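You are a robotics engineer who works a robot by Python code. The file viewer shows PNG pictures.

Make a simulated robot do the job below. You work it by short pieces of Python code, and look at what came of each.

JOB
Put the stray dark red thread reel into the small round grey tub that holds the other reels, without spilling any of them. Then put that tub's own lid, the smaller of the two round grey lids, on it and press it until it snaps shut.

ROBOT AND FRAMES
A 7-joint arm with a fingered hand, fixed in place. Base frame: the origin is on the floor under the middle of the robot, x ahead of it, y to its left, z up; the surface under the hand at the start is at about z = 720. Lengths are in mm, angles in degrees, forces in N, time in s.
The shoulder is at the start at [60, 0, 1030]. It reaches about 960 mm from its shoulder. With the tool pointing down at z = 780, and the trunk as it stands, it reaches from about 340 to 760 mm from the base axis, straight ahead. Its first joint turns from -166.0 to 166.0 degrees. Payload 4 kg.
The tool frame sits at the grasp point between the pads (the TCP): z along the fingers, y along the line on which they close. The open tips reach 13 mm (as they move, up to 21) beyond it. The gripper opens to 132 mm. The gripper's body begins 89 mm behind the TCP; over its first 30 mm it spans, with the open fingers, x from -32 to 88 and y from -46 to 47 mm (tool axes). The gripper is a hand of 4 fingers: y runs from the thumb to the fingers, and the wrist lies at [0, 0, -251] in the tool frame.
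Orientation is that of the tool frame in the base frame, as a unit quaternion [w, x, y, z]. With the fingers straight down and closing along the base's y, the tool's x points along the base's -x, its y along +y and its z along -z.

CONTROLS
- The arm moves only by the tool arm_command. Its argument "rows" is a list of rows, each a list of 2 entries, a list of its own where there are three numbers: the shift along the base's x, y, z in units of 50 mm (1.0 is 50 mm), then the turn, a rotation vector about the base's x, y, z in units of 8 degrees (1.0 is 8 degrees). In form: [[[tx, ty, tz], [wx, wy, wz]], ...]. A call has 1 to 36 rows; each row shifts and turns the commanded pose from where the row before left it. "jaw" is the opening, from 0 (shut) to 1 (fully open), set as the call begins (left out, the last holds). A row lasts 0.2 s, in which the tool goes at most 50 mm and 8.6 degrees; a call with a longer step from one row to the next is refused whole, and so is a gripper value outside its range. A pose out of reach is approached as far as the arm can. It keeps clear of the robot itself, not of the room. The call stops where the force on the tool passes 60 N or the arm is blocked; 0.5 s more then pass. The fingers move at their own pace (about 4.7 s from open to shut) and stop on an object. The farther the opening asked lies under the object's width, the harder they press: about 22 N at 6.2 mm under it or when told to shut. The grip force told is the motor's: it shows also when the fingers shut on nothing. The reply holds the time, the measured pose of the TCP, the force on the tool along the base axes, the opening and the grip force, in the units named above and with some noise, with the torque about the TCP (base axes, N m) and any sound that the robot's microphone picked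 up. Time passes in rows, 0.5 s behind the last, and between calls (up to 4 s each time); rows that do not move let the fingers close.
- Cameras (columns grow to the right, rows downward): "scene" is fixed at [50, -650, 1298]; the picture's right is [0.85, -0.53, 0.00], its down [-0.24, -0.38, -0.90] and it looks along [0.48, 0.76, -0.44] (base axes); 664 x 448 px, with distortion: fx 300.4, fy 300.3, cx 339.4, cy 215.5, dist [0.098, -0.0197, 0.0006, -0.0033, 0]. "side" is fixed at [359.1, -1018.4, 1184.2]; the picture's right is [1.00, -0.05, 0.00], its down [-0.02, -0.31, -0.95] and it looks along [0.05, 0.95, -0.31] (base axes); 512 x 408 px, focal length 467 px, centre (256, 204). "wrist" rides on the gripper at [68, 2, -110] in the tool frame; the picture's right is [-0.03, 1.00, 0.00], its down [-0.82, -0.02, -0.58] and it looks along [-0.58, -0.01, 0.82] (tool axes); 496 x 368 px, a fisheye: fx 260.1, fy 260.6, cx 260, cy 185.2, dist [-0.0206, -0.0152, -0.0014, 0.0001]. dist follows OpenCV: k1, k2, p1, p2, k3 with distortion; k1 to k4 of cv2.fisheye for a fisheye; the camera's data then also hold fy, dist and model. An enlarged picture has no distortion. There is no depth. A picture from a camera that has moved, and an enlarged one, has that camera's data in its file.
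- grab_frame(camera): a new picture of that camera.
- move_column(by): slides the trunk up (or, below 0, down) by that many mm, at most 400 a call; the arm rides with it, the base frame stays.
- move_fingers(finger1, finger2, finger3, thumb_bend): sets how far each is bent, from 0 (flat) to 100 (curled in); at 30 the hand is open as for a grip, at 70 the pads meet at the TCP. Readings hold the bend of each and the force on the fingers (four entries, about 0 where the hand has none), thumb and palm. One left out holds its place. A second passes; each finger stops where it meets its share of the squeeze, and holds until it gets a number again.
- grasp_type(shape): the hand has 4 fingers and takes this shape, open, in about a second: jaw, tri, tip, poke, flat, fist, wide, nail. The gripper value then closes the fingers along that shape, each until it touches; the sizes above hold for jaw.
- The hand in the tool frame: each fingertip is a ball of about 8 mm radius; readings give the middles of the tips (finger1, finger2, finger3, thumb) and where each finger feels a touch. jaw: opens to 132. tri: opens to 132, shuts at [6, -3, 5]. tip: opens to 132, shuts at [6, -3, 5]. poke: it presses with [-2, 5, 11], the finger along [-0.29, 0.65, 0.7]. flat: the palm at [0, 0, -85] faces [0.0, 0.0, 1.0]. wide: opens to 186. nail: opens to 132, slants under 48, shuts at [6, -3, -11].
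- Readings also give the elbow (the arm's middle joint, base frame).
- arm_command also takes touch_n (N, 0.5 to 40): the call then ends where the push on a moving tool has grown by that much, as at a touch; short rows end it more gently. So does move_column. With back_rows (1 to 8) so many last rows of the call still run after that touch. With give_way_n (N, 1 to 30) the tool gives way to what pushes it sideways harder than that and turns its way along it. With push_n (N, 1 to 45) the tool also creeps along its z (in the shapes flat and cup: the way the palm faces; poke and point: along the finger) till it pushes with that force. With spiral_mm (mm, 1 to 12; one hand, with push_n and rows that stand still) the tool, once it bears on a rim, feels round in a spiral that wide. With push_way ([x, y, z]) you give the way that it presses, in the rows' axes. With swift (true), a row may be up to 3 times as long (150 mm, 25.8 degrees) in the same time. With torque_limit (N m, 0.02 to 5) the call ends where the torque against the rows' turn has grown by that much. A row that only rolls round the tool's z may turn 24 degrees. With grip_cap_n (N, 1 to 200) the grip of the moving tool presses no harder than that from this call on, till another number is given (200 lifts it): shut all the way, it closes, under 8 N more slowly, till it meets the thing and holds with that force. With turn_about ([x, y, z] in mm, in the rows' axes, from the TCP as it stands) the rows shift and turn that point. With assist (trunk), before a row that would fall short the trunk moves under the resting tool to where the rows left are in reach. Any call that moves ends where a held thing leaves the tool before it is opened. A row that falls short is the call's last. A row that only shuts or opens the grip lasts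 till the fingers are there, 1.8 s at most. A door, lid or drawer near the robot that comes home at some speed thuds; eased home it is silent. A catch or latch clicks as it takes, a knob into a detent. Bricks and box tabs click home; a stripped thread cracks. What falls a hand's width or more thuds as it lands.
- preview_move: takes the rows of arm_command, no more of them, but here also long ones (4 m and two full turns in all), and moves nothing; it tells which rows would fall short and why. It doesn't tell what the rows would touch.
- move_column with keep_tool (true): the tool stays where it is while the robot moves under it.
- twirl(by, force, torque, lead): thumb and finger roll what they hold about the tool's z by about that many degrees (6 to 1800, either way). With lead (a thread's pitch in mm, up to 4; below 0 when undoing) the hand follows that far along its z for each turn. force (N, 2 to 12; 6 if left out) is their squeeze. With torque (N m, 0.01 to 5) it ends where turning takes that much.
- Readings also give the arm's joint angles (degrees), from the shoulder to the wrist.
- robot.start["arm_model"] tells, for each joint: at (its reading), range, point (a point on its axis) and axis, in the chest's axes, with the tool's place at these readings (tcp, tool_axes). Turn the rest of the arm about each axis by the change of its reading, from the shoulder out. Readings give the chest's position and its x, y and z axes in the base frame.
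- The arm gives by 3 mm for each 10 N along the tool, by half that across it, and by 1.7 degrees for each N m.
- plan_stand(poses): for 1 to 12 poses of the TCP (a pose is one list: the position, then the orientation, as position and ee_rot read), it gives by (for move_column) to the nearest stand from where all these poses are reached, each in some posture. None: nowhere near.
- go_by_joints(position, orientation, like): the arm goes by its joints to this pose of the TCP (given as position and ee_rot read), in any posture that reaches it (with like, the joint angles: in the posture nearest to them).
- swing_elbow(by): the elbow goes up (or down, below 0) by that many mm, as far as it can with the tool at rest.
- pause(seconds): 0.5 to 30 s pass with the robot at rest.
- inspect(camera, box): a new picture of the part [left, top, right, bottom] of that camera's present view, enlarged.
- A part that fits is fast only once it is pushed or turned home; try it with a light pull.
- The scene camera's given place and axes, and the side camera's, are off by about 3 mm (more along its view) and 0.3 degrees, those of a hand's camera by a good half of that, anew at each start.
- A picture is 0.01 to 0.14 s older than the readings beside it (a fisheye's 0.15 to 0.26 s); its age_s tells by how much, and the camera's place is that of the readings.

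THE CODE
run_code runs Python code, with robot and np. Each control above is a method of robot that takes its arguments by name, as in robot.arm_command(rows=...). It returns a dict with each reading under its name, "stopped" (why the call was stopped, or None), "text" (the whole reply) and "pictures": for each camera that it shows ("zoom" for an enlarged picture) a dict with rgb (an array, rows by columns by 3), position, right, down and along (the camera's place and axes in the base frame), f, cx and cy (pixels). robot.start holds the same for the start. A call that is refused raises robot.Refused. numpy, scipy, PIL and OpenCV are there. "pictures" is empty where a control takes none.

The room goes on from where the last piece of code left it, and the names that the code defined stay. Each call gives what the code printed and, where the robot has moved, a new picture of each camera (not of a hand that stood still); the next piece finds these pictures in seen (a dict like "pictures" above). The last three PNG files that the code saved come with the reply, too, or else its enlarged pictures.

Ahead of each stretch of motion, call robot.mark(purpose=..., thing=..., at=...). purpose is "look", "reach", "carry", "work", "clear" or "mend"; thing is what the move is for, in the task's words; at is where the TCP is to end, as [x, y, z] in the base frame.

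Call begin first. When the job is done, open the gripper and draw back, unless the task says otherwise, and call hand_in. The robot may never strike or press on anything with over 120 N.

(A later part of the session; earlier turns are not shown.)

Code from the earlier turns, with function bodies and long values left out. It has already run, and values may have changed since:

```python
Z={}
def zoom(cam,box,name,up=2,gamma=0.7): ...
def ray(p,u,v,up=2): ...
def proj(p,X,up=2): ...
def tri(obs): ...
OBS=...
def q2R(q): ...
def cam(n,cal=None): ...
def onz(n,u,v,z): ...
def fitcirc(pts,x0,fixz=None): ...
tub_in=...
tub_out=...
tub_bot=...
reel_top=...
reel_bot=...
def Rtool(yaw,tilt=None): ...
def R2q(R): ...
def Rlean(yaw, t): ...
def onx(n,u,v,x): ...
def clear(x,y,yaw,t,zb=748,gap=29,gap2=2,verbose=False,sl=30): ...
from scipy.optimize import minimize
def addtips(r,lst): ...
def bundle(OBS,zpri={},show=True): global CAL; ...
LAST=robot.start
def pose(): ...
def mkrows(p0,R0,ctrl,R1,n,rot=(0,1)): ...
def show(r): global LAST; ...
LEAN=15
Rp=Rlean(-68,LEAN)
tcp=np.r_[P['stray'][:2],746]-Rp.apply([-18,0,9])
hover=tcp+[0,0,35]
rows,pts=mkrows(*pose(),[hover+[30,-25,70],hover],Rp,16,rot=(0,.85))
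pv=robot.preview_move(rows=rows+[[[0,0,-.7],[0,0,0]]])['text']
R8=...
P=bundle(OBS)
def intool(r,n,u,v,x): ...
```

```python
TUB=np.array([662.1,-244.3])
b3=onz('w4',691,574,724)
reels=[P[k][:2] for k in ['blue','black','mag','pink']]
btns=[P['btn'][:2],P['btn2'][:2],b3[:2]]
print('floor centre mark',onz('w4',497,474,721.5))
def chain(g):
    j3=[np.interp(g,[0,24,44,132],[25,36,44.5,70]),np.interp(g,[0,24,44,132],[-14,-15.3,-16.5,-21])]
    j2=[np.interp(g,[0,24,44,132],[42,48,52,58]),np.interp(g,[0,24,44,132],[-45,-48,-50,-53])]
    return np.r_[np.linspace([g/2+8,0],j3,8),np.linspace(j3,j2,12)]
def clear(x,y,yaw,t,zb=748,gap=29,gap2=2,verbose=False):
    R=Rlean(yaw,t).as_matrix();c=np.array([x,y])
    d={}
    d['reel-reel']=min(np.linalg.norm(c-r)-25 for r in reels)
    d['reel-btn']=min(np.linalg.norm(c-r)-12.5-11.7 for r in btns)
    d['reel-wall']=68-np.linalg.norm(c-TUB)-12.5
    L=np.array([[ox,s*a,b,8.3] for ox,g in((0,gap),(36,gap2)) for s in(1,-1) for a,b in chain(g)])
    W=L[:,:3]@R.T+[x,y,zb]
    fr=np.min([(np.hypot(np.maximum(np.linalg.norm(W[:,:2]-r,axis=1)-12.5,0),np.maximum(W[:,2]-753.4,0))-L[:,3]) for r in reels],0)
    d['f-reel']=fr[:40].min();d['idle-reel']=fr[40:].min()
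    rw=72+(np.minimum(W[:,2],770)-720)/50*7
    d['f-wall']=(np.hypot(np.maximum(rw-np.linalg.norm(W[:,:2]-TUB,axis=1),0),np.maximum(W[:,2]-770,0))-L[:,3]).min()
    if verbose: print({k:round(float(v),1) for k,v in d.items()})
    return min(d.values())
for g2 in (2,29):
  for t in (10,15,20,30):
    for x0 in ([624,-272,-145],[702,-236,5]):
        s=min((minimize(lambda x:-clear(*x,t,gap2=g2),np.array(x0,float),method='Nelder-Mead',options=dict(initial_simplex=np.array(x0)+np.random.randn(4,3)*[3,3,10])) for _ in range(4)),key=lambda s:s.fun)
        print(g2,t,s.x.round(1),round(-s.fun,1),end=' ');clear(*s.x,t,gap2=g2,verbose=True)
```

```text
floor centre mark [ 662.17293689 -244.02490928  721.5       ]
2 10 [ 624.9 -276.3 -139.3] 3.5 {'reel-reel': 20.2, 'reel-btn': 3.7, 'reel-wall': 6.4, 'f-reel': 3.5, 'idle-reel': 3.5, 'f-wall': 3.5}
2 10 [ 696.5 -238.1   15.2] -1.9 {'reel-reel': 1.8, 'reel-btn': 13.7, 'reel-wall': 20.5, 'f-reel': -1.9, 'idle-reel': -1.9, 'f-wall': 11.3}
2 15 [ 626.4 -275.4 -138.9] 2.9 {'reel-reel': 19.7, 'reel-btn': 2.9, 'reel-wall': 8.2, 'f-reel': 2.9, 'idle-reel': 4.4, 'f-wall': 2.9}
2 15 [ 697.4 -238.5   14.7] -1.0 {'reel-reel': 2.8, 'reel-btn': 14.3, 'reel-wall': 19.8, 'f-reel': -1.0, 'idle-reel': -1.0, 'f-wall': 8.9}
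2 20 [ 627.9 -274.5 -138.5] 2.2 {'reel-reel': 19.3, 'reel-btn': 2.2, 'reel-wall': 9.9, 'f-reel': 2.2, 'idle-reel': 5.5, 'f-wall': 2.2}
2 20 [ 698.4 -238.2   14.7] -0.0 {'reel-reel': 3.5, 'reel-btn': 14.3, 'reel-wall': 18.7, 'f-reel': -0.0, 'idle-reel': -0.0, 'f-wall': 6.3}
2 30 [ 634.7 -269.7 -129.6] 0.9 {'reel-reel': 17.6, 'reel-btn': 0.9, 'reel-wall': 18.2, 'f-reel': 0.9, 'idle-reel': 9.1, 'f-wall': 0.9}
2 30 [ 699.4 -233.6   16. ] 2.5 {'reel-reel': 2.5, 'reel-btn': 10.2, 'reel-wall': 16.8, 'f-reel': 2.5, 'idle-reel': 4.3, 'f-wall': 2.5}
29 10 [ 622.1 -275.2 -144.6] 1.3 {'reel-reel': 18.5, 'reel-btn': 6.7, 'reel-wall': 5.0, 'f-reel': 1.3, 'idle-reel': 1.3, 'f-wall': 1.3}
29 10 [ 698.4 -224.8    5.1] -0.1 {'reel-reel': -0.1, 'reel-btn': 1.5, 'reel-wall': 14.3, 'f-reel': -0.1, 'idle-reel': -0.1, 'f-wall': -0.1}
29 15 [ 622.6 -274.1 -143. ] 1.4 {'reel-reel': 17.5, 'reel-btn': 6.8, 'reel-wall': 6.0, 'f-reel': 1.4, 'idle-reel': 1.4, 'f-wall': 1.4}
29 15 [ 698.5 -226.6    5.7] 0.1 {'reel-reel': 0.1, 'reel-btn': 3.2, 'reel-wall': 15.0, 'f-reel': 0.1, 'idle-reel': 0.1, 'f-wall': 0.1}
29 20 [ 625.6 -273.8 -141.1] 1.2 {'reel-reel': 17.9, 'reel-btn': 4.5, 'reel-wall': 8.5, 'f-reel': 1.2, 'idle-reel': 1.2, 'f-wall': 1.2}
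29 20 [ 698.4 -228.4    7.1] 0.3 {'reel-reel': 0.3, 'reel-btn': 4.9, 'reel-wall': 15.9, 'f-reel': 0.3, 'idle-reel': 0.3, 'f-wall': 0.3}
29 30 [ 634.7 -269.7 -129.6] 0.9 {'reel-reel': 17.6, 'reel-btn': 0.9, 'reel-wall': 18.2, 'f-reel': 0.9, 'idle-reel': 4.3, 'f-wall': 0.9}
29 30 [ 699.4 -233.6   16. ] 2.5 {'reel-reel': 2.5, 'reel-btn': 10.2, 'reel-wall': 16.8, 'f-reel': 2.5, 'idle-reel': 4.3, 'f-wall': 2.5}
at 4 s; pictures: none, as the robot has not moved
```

```python
tcp=np.r_[P['stray'][:2],746]-Rp.apply([-18,0,5])
robot.mark(purpose='reach',thing='stray dark red thread reel',at=tcp.tolist())
rows,pts=mkrows(*pose(),[tcp],None,5)
show(robot.arm_command(rows=rows,jaw=36/132))
p,R=pose();print('pinch',p+R.apply([-18,0,5]),tcp)
if np.linalg.norm(p-tcp)<1.6 and not LAST['stopped']:
    show(robot.arm_command(rows=[[[0,0,0],[0,0,0]]],jaw=0,grip_cap_n=10))
R9=LAST
zoom('side',[125,235,215,315],'s9')
zoom('scene',[250,295,340,365],'c9')
zoom('wrist',[170,90,350,270],'w9');
```

```text
clock: 4.9
position: [225.6, -163.9, 756.6]
ee_rot: [-0.108, 0.554, 0.822, 0.074]
ft_force: [0.4, 0.4, 0.1]
torque: [0.0, 0.0, 0.0]
finger_gap: 35.1
gripper_force: 0.1
shape: jaw
bend: [59.0, 59.0, 59.0, 60.0]
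finger forces: [0.1, 0.0, 0.0, 0.1, 0.0, 0.1]
fingertips: [[19.0, 25.8, 4.4], [-18.5, 25.9, 5.1], [-18.0, -26.2, 5.4], [17.7, -25.9, 6.3]]
joint angles: [45.2, 31.8, -5.2, 143.0, 21.0, 21.0, -92.7]
elbow: [215.9, -162.3, 1326.1]
joints allow a turn about the tool's z of: [320.0, -170.0]
trunk travel left (down, up): [-475.0, 115.0]
chest position: [0.0, -0.4, 1029.5]
chest axes: [[1.0, -0.0002, -0.0002], [0.0002, 1.0, 0.0], [0.0002, 0.0, 1.0]]
pinch [ 231.65021306 -178.80353092  747.09843759] [ 224.31386341 -163.96545065  755.48837194]
s9 (408, 512, 3) 2381.9 694.6 -158.1
c9 (447, 664, 3) 1973.4 617.6 -513.7
w9 (496, 496, 3) 650.0 247.8 263.4
at 5 s; pictures: scene, wrist, side, s9.png, c9.png, w9.png
```

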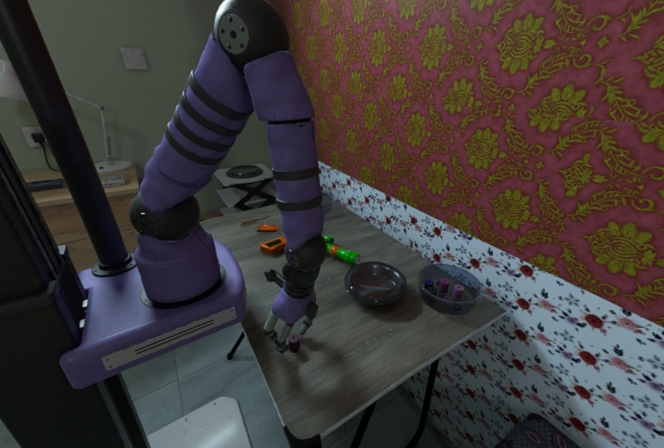

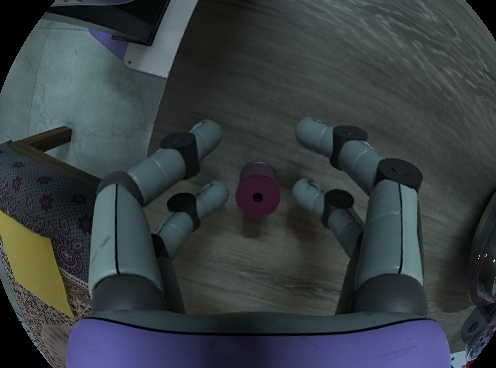

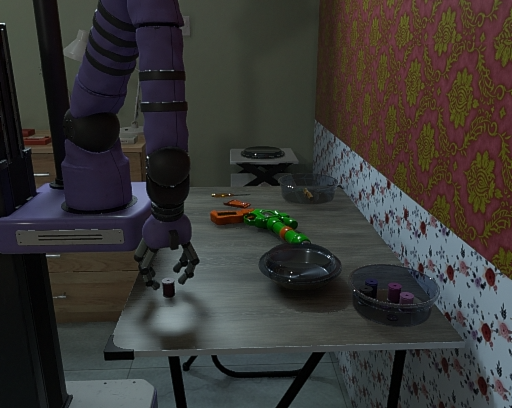

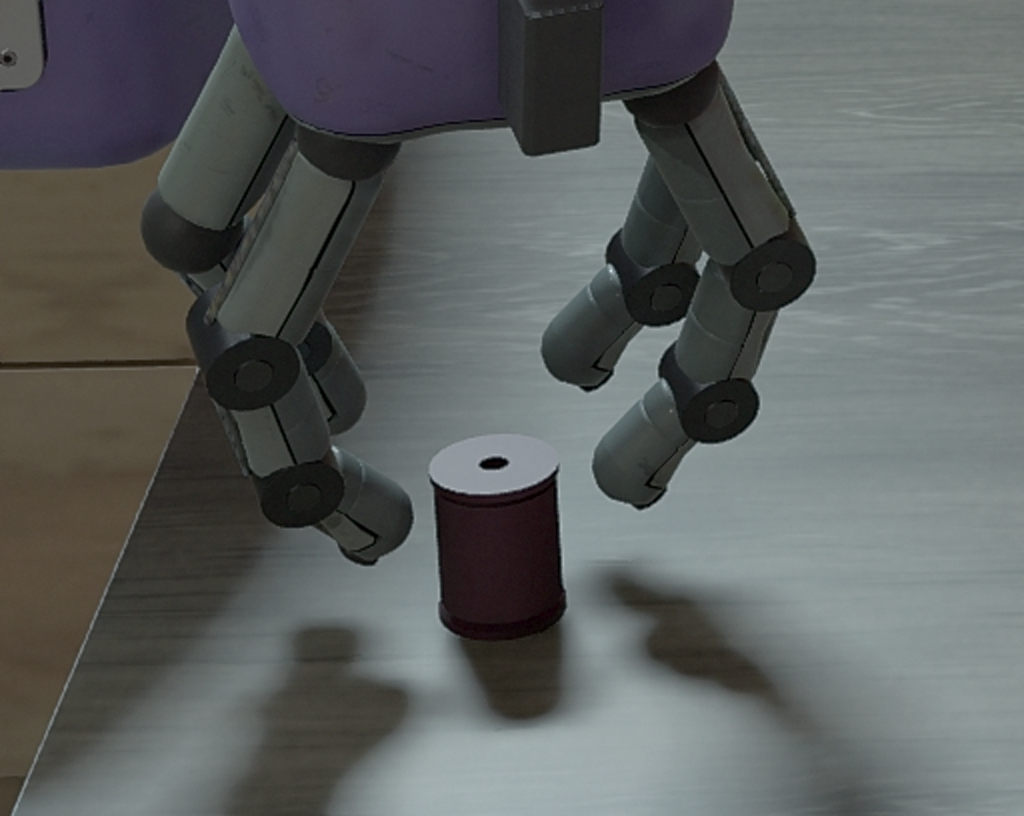

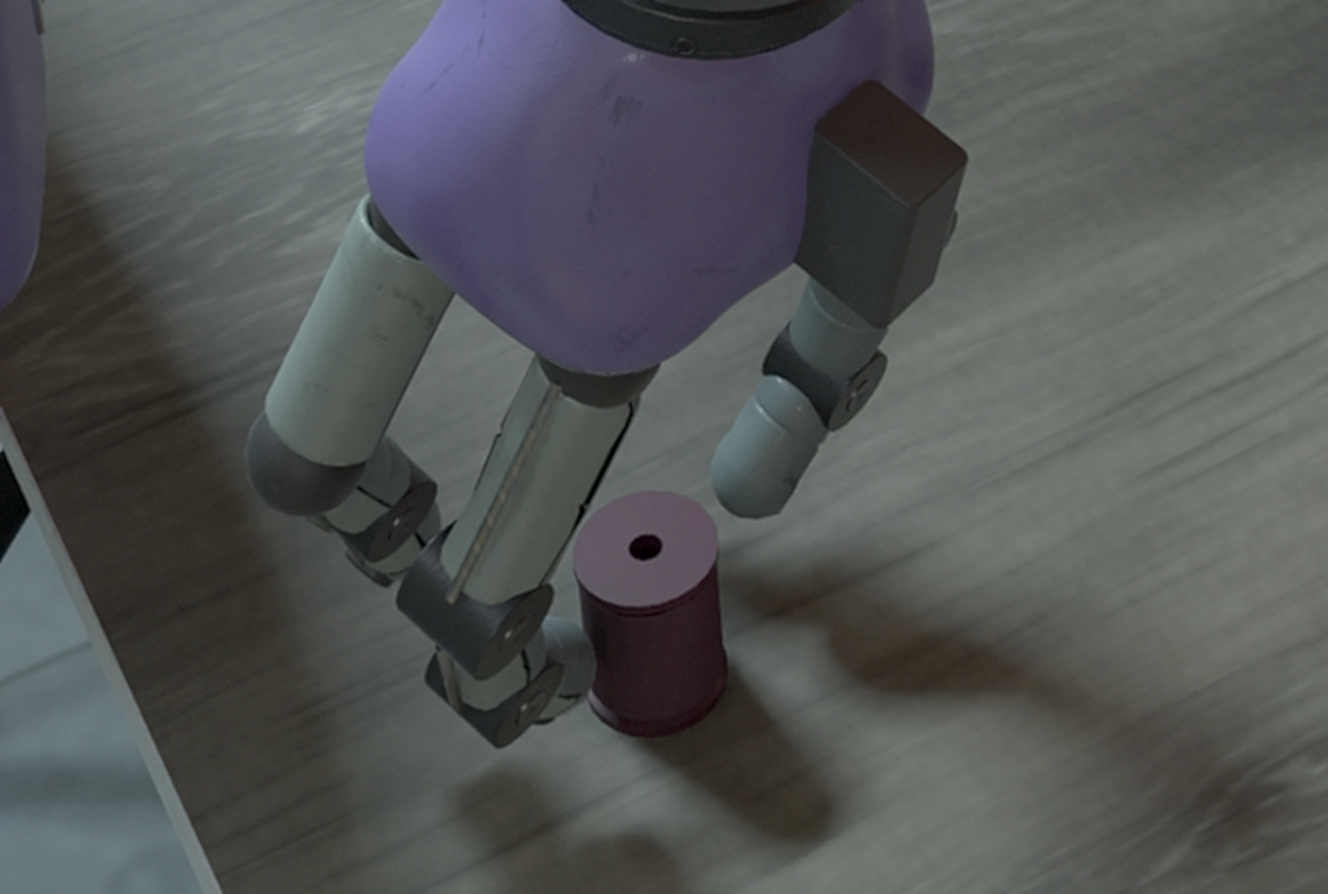

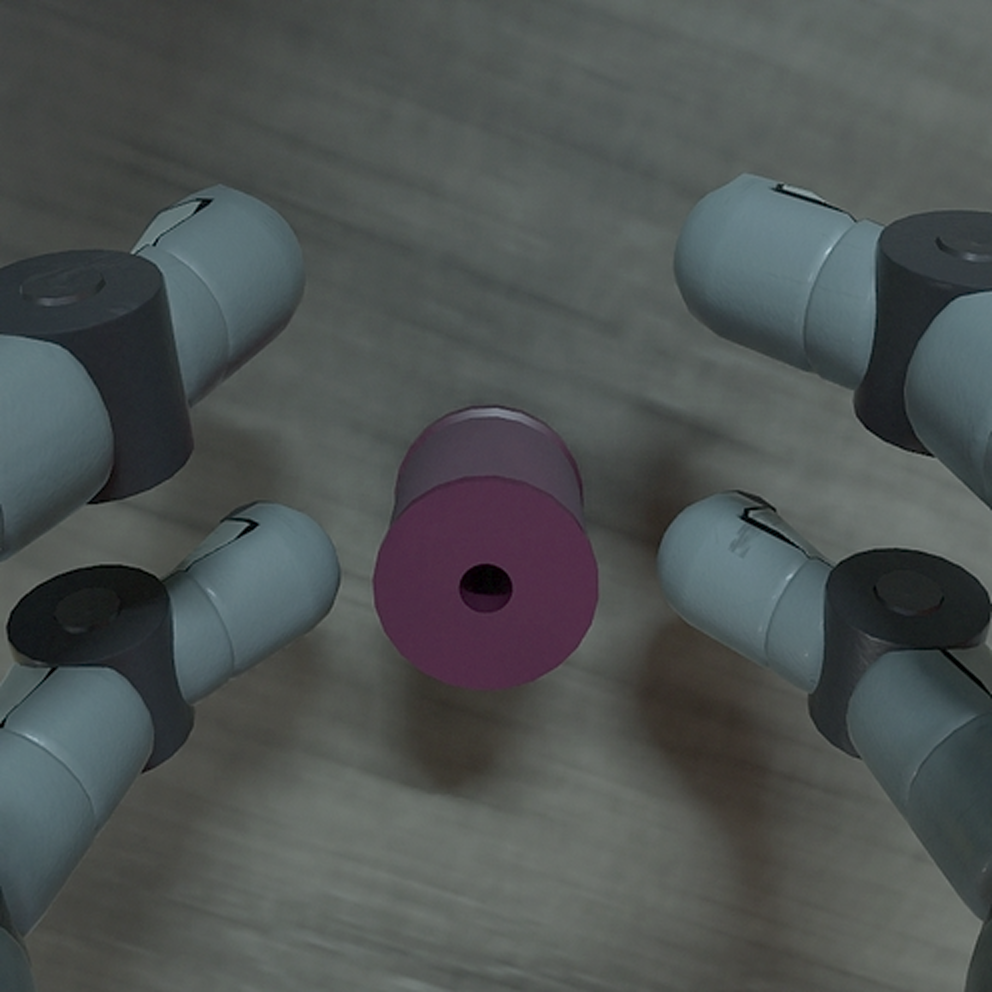

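```python
p,R=pose();d=tcp-p
show(robot.arm_command(rows=[[(d/50).tolist(),[0,0,0]]]+[[[0,0,0],[0,0,0]]]*5,jaw=0,grip_cap_n=10))
p,R=pose();print('pinch',p+R.apply([-18,0,5]),tcp)
R10=LAST
zoom('side',[125,235,215,315],'s10')
zoom('scene',[250,295,340,365],'c10')
zoom('wrist',[170,90,350,270],'w10');
```

```text
clock: 6.6
position: [222.8, -163.8, 755.9]
ee_rot: [-0.108, 0.554, 0.822, 0.074]
ft_force: [-0.2, -0.2, -0.4]
mean force: [-0.19, -0.06, 0.25]
torque: [-0.02, 0.0, 0.02]
finger_gap: 1.9
gripper_force: 2.4
shape: jaw
bend: [69.0, 63.0, 63.0, 70.0]
finger forces: [0.0, 1.2, 1.4, 0.0, 0.0, 0.1]
fingertips: [[18.2, 8.7, 6.1], [-18.2, 19.3, 5.4], [-18.1, -19.5, 5.4], [18.4, -4.6, 6.4]]
touch: [-, [-18.7, 11.9, 5.2], [-17.8, -12.4, 6.9], -]
joint angles: [45.6, 32.0, -5.0, 143.2, 21.0, 20.6, -93.1]
elbow: [217.5, -166.3, 1323.2]
joints allow a turn about the tool's z of: [320.0, -170.0]
trunk travel left (down, up): [-475.0, 115.0]
chest position: [-0.1, -0.3, 1029.5]
chest axes: [[1.0, -0.0002, -0.0001], [0.0002, 1.0, 0.0], [0.0001, 0.0, 1.0]]
pinch [ 228.85021306 -178.70353092  746.39843759] [ 224.31386341 -163.96545065  755.48837194]
s10 (408, 512, 3) 2381.9 694.6 -158.1
c10 (447, 664, 3) 1973.4 617.6 -513.7
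w10 (496, 496, 3) 650.0 247.8 263.4
at 7 s; pictures: scene, wrist, side, s10.png, c10.png, w10.png
```

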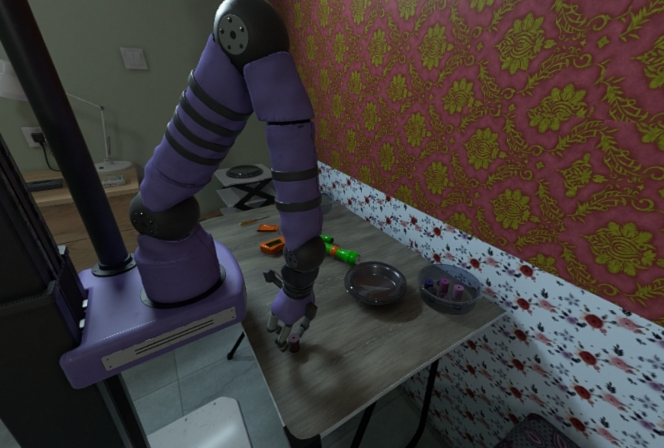

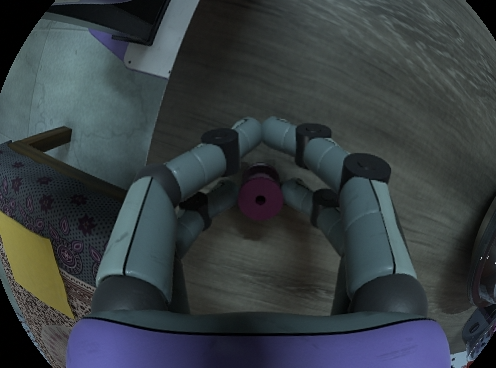

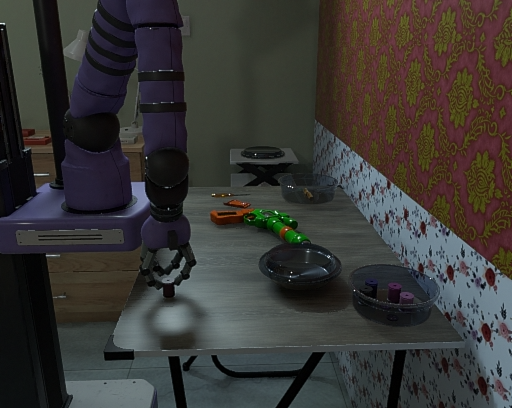

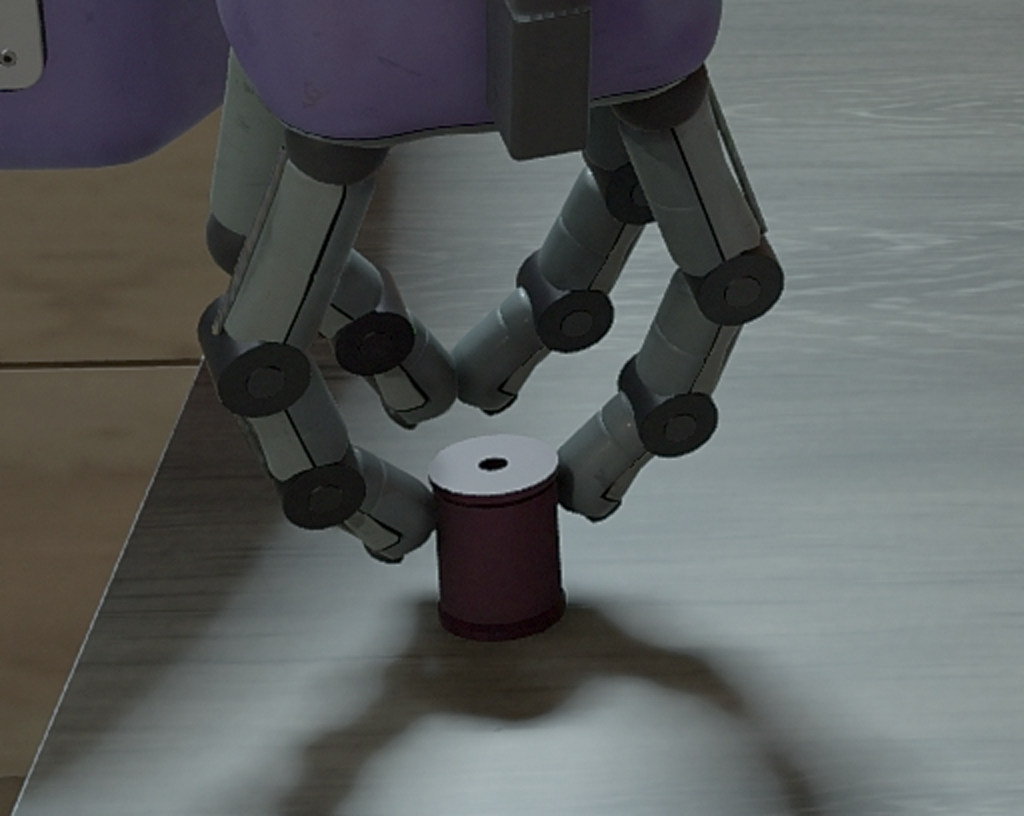

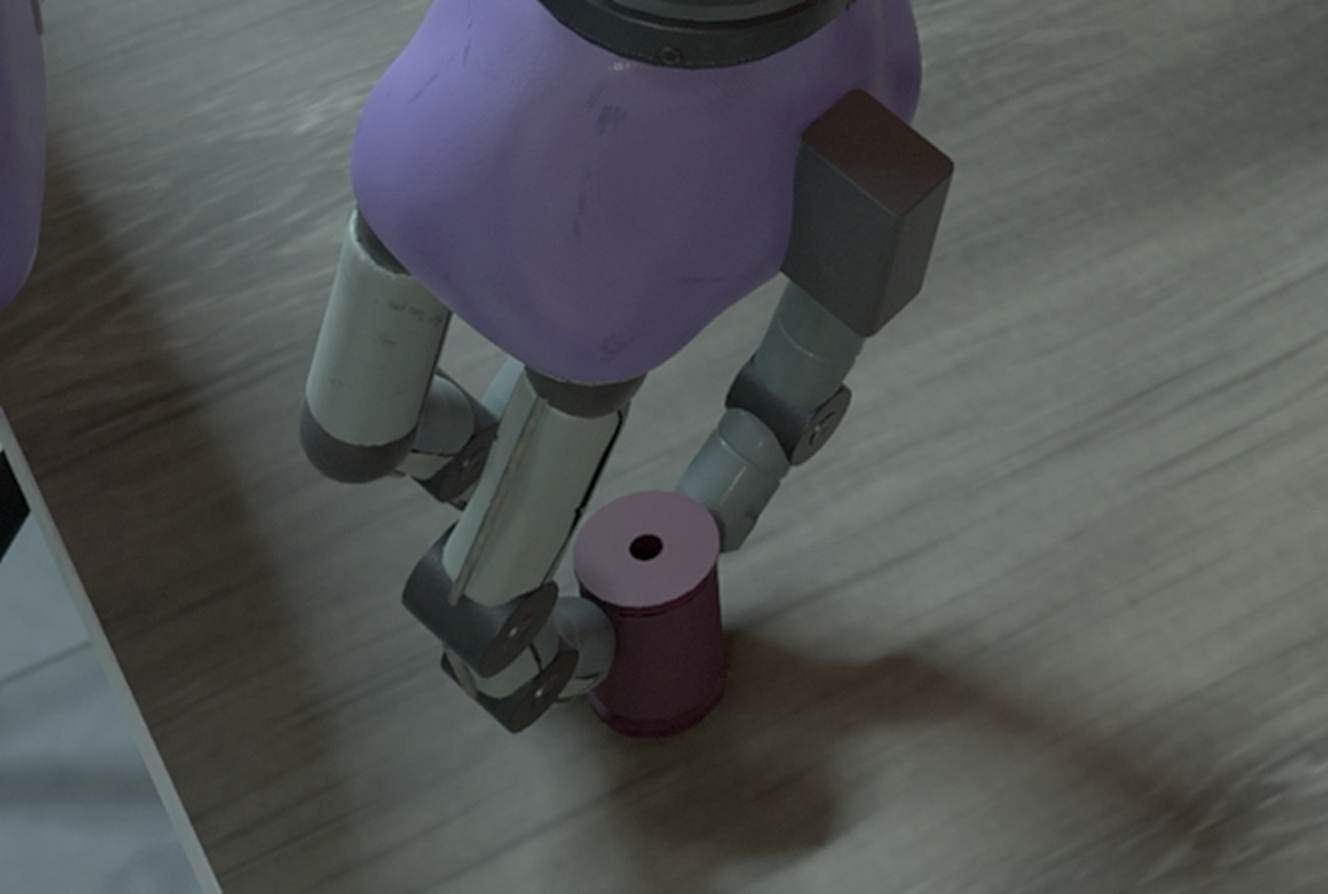

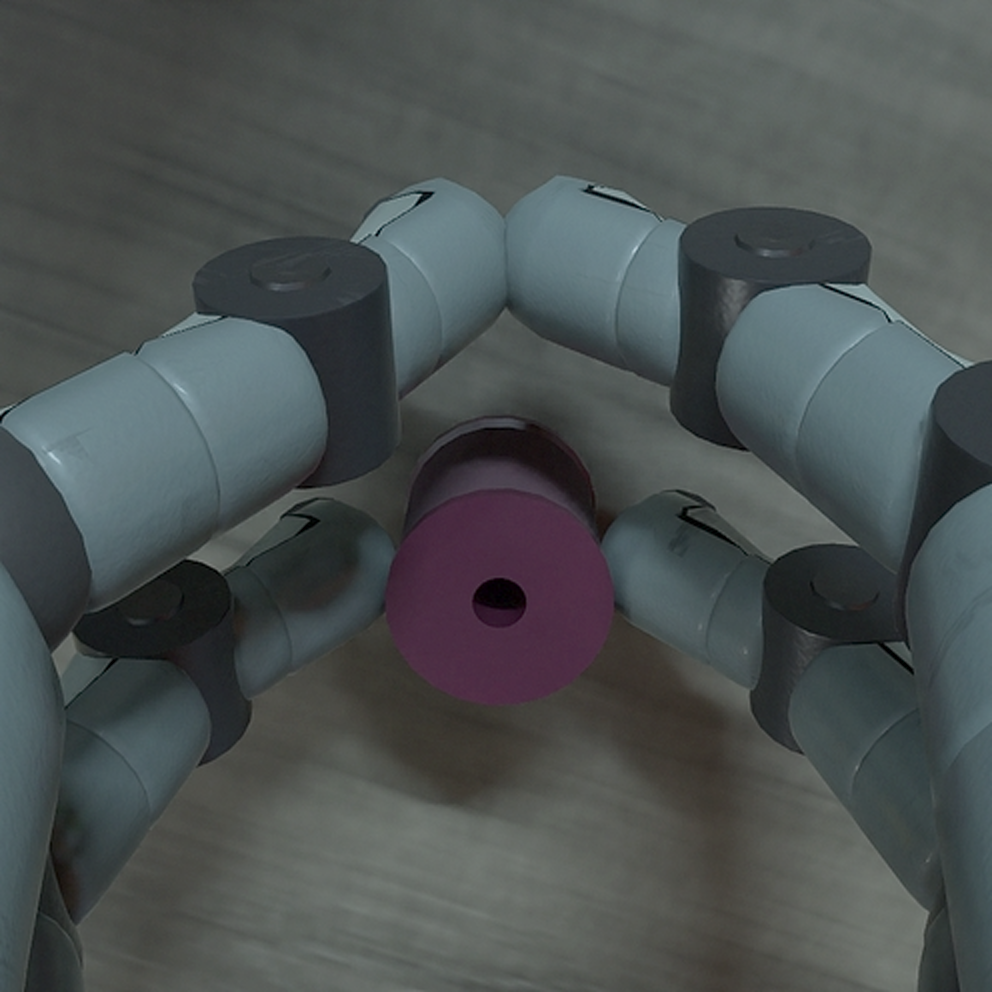

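```python
Rq=Rlean(-139,LEAN);SPOT=np.array([626,-275.3,747.5]);tq=SPOT-Rq.apply([-18,0,5])
p,R=pose()
hq=tq+[0,0,55]
rows,pts=mkrows(p,R,[p+[0,0,130],hq+[-10,0,100],hq],Rq,22,rot=(.12,.9))
pv=robot.preview_move(rows=rows+[[[0,0,-1.1],[0,0,0]]])['text'];print(pv,max(np.linalg.norm(r[0]) for r in rows),max(np.linalg.norm(r[1]) for r in rows));print(pts.round())
if pv.startswith('every'):
    robot.mark(purpose='carry',thing='stray dark red thread reel',at=tq.tolist())
    show(robot.arm_command(rows=rows))
    print(hq,R2q(Rq))
    R11=LAST
    zoom('side',[335,215,455,330],'s11')
    zoom('scene',[400,225,500,320],'c11')
    zoom('wrist',[130,50,390,310],'w11');
```

```text
every row is in reach
fingertips at the last pose, as now bent (base frame): [[658.0, -259.0, 757.0], [638.0, -289.0, 747.0], [614.0, -262.0, 747.0], [650.0, -250.0, 757.0]] 0.6765298793617021 0.7743854916775385
[[ 223. -164.  756.]
 [ 223. -164.  759.]
 [ 224. -164.  767.]
 [ 228. -165.  780.]
 [ 237. -167.  796.]
 [ 252. -171.  811.]
 [ 272. -176.  826.]
 [ 297. -182.  839.]
 [ 325. -189.  849.]
 [ 355. -196.  858.]
 [ 386. -204.  865.]
 [ 419. -212.  869.]
 [ 451. -220.  872.]
 [ 484. -228.  873.]
 [ 515. -236.  872.]
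 [ 544. -243.  868.]
 [ 571. -250.  863.]
 [ 595. -255.  856.]
 [ 614. -260.  846.]
 [ 628. -263.  834.]
 [ 635. -264.  823.]
 [ 638. -265.  815.]
 [ 638. -265.  812.]]
clock: 11.4
position: [639.2, -265.7, 812.2]
ee_rot: [-0.046, 0.929, 0.346, 0.122]
ft_force: [0.3, -0.2, 0.4]
torque: [0.01, 0.02, 0.02]
finger_gap: 4.7
gripper_force: 3.2
shape: jaw
bend: [70.0, 64.0, 64.0, 70.0]
finger forces: [0.0, 3.0, 3.0, 0.0, 0.1, 0.0]
fingertips: [[17.8, 9.1, 4.0], [-18.2, 18.8, 5.1], [-18.1, -18.2, 5.1], [17.9, -3.7, 4.8]]
touch: [-, [-19.0, 11.9, 4.4], [-16.9, -12.9, 6.1], -]
joint angles: [20.4, 55.2, -17.9, 71.6, 35.8, 55.0, -2.2]
elbow: [360.8, -122.7, 1207.5]
joints allow a turn about the tool's z of: [190.0, -220.0]
trunk travel left (down, up): [-475.0, 115.0]
chest position: [0.4, 0.4, 1029.3]
chest axes: [[1.0, -0.0002, -0.0003], [0.0002, 1.0, 0.0001], [0.0003, -0.0001, 1.0]]
[ 638.14521648 -264.74232438  811.98837194] [np.float64(-0.04571123596315414), np.float64(0.9286588288220812), np.float64(0.3472113085648779), np.float64(0.12226025422101287)]
s11 (408, 512, 3) 1657.0 -237.1 -39.0
c11 (447, 664, 3) 1431.7 -186.1 -44.3
w11 (496, 496, 3) 398.1 247.8 260.1
at 11 s; pictures: scene, wrist, side, s11.png, c11.png, w11.png
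```

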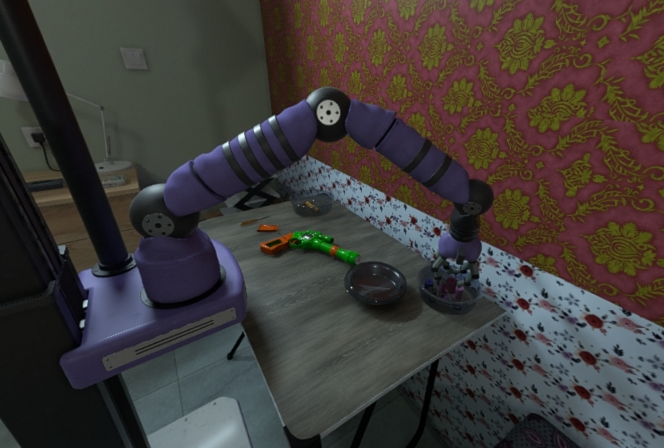

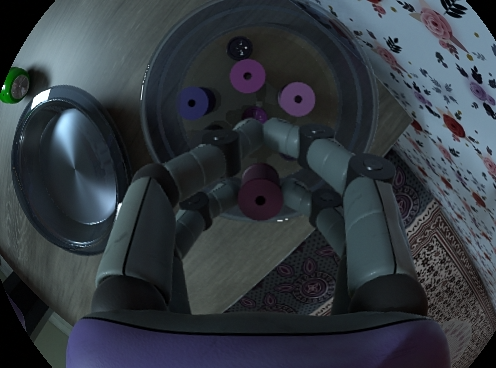

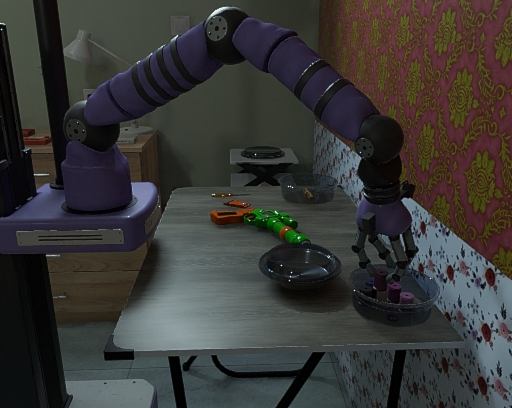

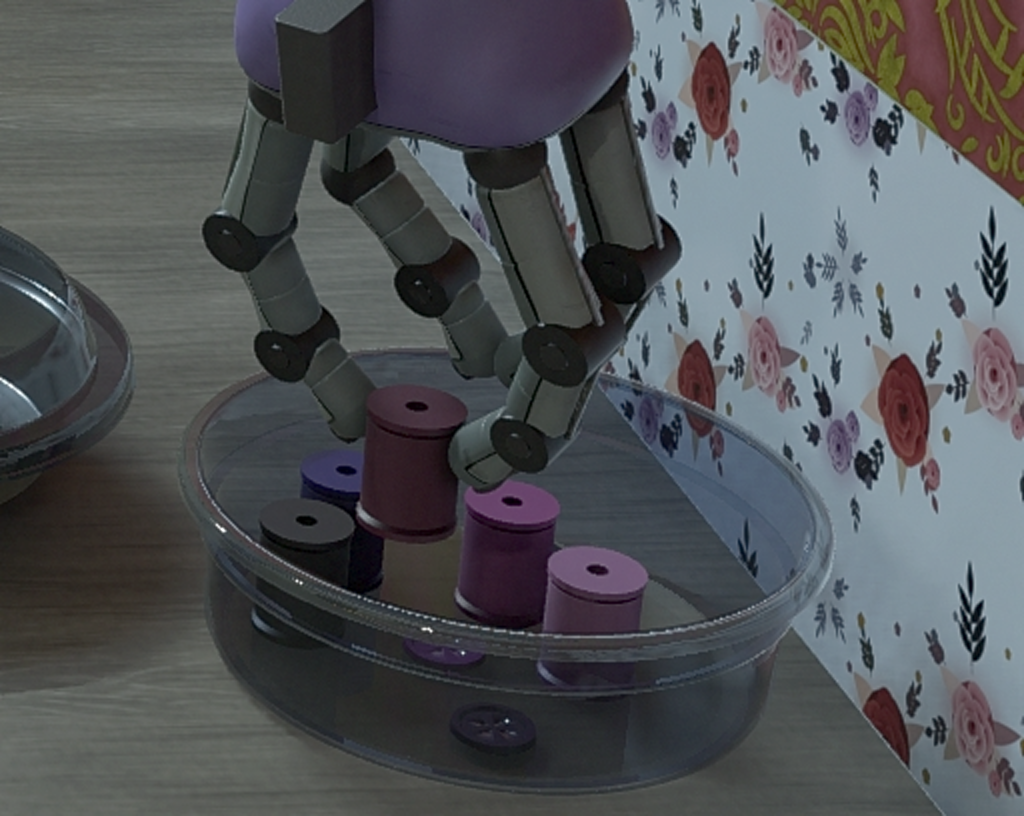

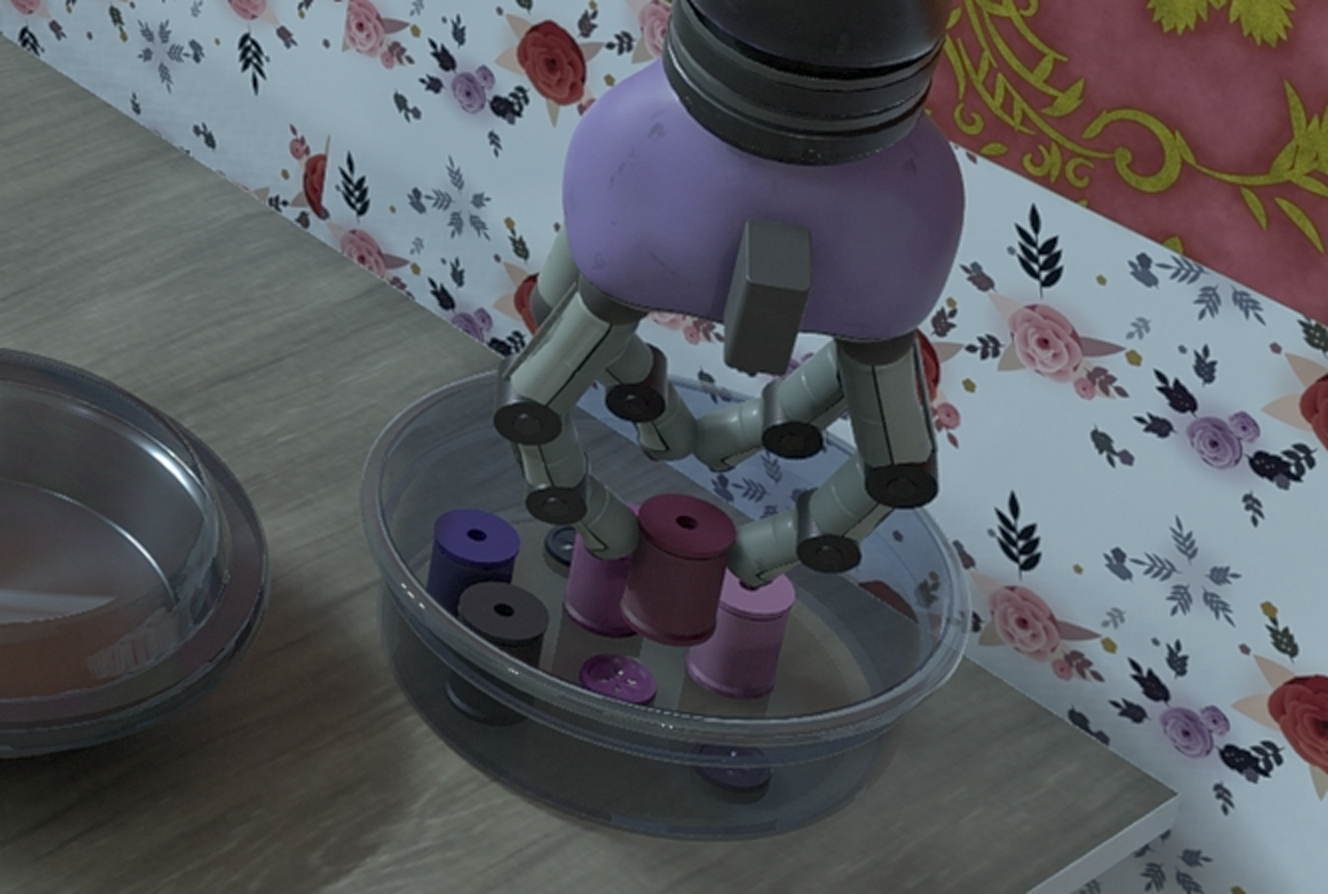

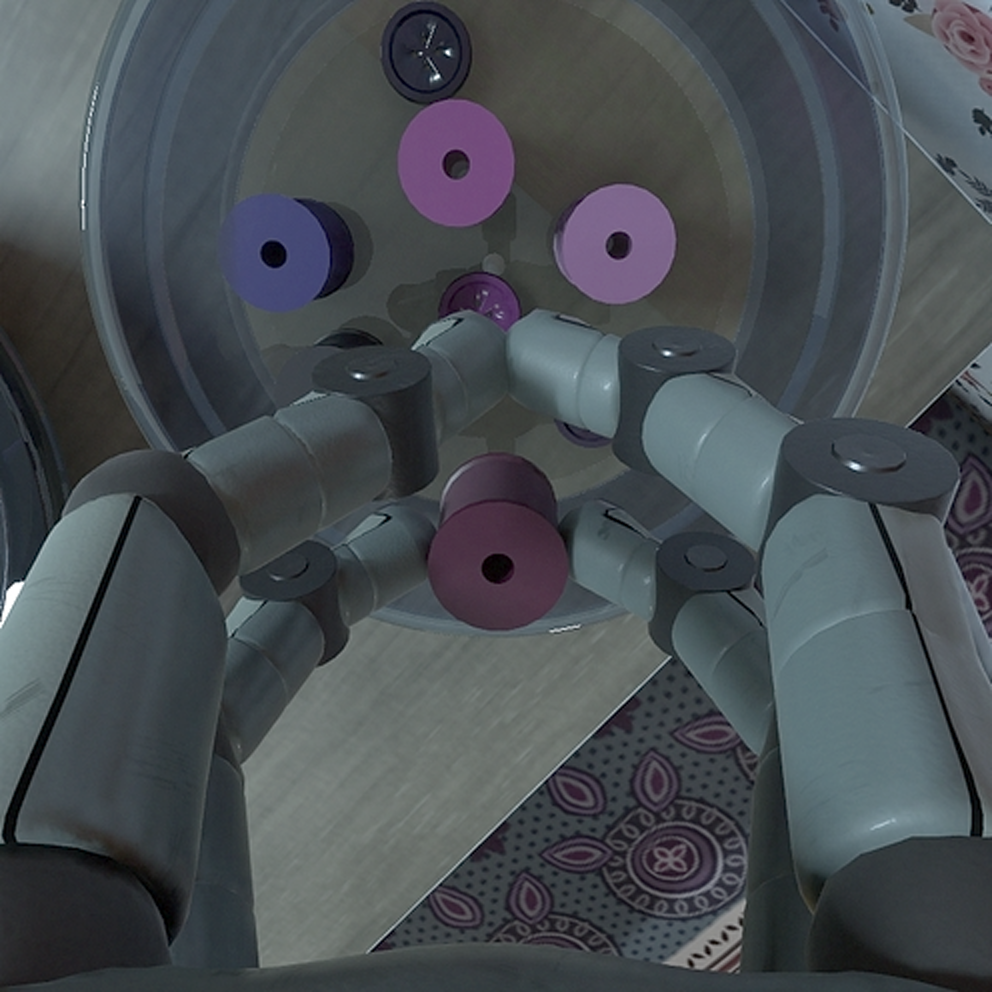

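```python
OBS['blue']+=[('w11',273,254)];OBS['mag']+=[('w11',456,164)];OBS['pink']+=[('w11',618,245)]
OBS['held']=[('s11',416,406),('c11',686,522),('w11',498,568)]
OBS['mark']=[('w4',497,474),('w11',493,264)]
OBS['btn3']=[('w4',691,574),('w11',425,51)]
P=bundle(OBS)
p,R=pose();print('held in tool',R.inv().apply(P['held']-p),'pinch',p+R.apply([-18,0,5]))
for n in('w11',): print(Z[n]['position'],R.inv().apply(Z[n]['position']-p))
zoom('wrist',[120,0,400,240],'w12');print(Z['w12']['position'])
zoom('wrist',[0,75,150,265],'w13');print(Z['w13']['position'])
```

```text
cal [[ 1.06 -0.25 -4.1   0.09  0.18 -0.11]
 [ 2.65  0.34  3.06  0.18  0.05 -0.02]
 [ 0.92  2.34 -4.92  0.21 -0.25  0.02]] cost 27.2
stray [ 230.2 -178.8  752.2]
blue [ 632.3 -205.8  754.6]
black [ 613.2 -233.7  754.6]
mag [ 672.3 -225.9  754.6]
pink [ 682.2 -263.9  754.5]
btn [ 647.9 -291.6  725.4]
btn2 [ 648.1 -250.6  725.2]
bowlc [ 500.7 -128.7  731.9]
held [ 624.5 -277.6  810.2]
mark [ 660.5 -245.5  723.5]
btn3 [ 687.6 -202.5  724.9]
[ 0.5  0.1 -0.1  0.4 -0.9 -0.2  0.8  0.1  0.4  0.5  0.1  0.6  0.  -0.3
  0.3  0.2 -0.1 -0.7  1.   0.  -0.7  0.6  0.4 -0.6  1.1  0.7  0.8  0.4
 -1.2  0.3 -0.5  0.6]
held in tool [-18.72136019  -0.62356936  -2.9734239 ] pinch [ 627.02123456 -276.22268901  802.71576633]
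[ 668.5 -240.8  935.4] [  68.99820786    0.20961004 -109.06852605]
w12 (496, 496, 3) 314.1 247.8 373.8
[ 668.5 -240.8  935.4]
w13 (496, 496, 3) 182.4 390.9 390.9
[ 668.5 -240.8  935.4]
at 11 s; pictures: w12.png, w13.png
```

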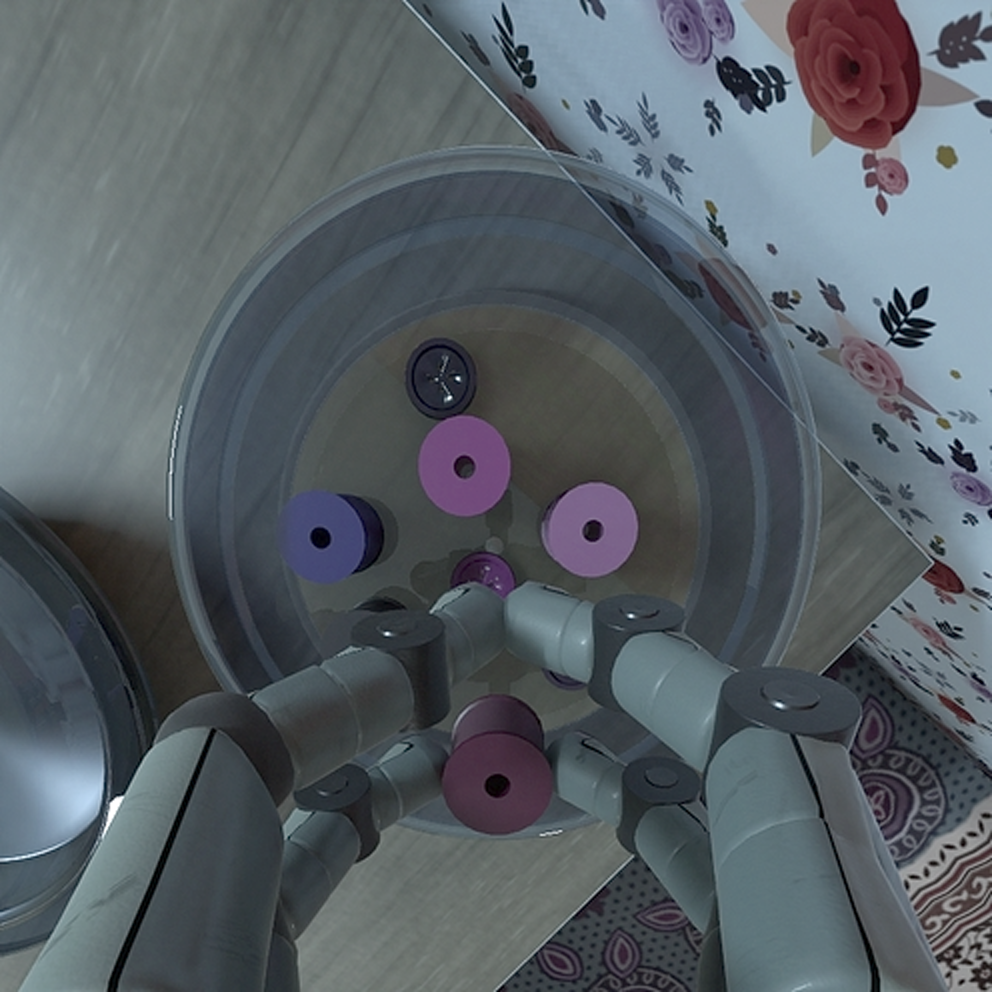

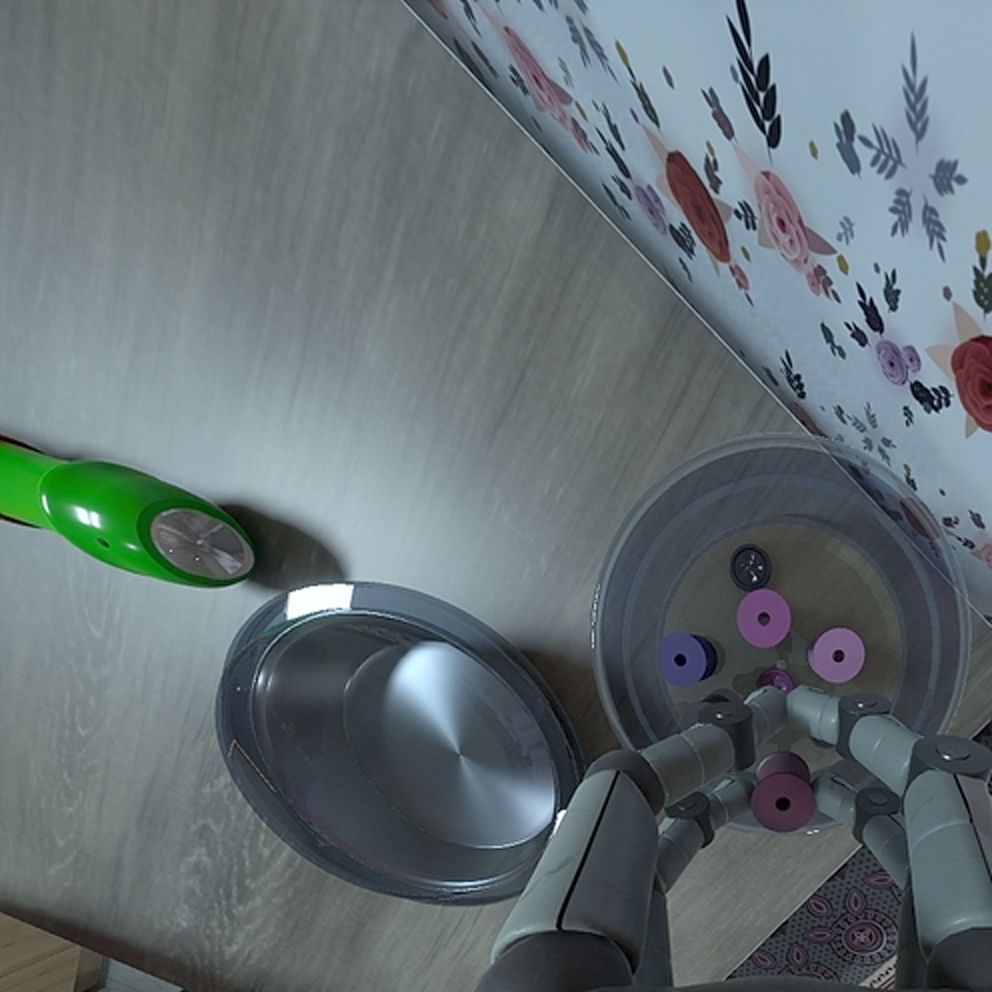

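```python
p,R=pose()
rows,pts=mkrows(p,R,[p+[.4,.8,-15],p+[.4,.8,-30],p+[.4,.8,-55.8]],None,8)
show(robot.arm_command(rows=rows,touch_n=2))
R14=LAST
zoom('side',[345,235,445,332],'s14')
zoom('scene',[405,245,495,320],'c14')
zoom('wrist',[130,20,390,280],'w14');
```

```text
clock: 14.2
position: [637.6, -264.7, 756.6]
ee_rot: [-0.045, 0.929, 0.346, 0.123]
ft_force: [0.6, 0.4, 1.0]
torque: [0.01, 0.03, 0.0]
finger_gap: 4.6
gripper_force: 2.8
shape: jaw
bend: [70.0, 64.0, 64.0, 70.0]
finger forces: [0.0, 3.1, 3.2, 0.1, 0.0, 0.0]
fingertips: [[17.8, 9.1, 4.0], [-18.2, 18.8, 5.1], [-18.1, -18.2, 5.1], [17.9, -3.7, 4.8]]
touch: [-, [-18.5, 12.0, 5.4], [-18.2, -11.9, 7.1], -]
joint angles: [21.4, 60.2, -15.8, 71.6, 37.3, 49.9, -4.4]
elbow: [370.3, -133.9, 1181.2]
joints allow a turn about the tool's z of: [190.0, -220.0]
trunk travel left (down, up): [-475.0, 115.0]
chest position: [0.3, 0.5, 1029.3]
chest axes: [[1.0, -0.0002, -0.0002], [0.0002, 1.0, 0.0], [0.0002, 0.0, 1.0]]
s14 (408, 512, 3) 1964.5 -328.7 -130.4
c14 (447, 664, 3) 1809.6 -323.1 -173.9
w14 (496, 496, 3) 370.2 247.8 326.6
at 14 s; pictures: scene, wrist, side, s14.png, c14.png, w14.png
```

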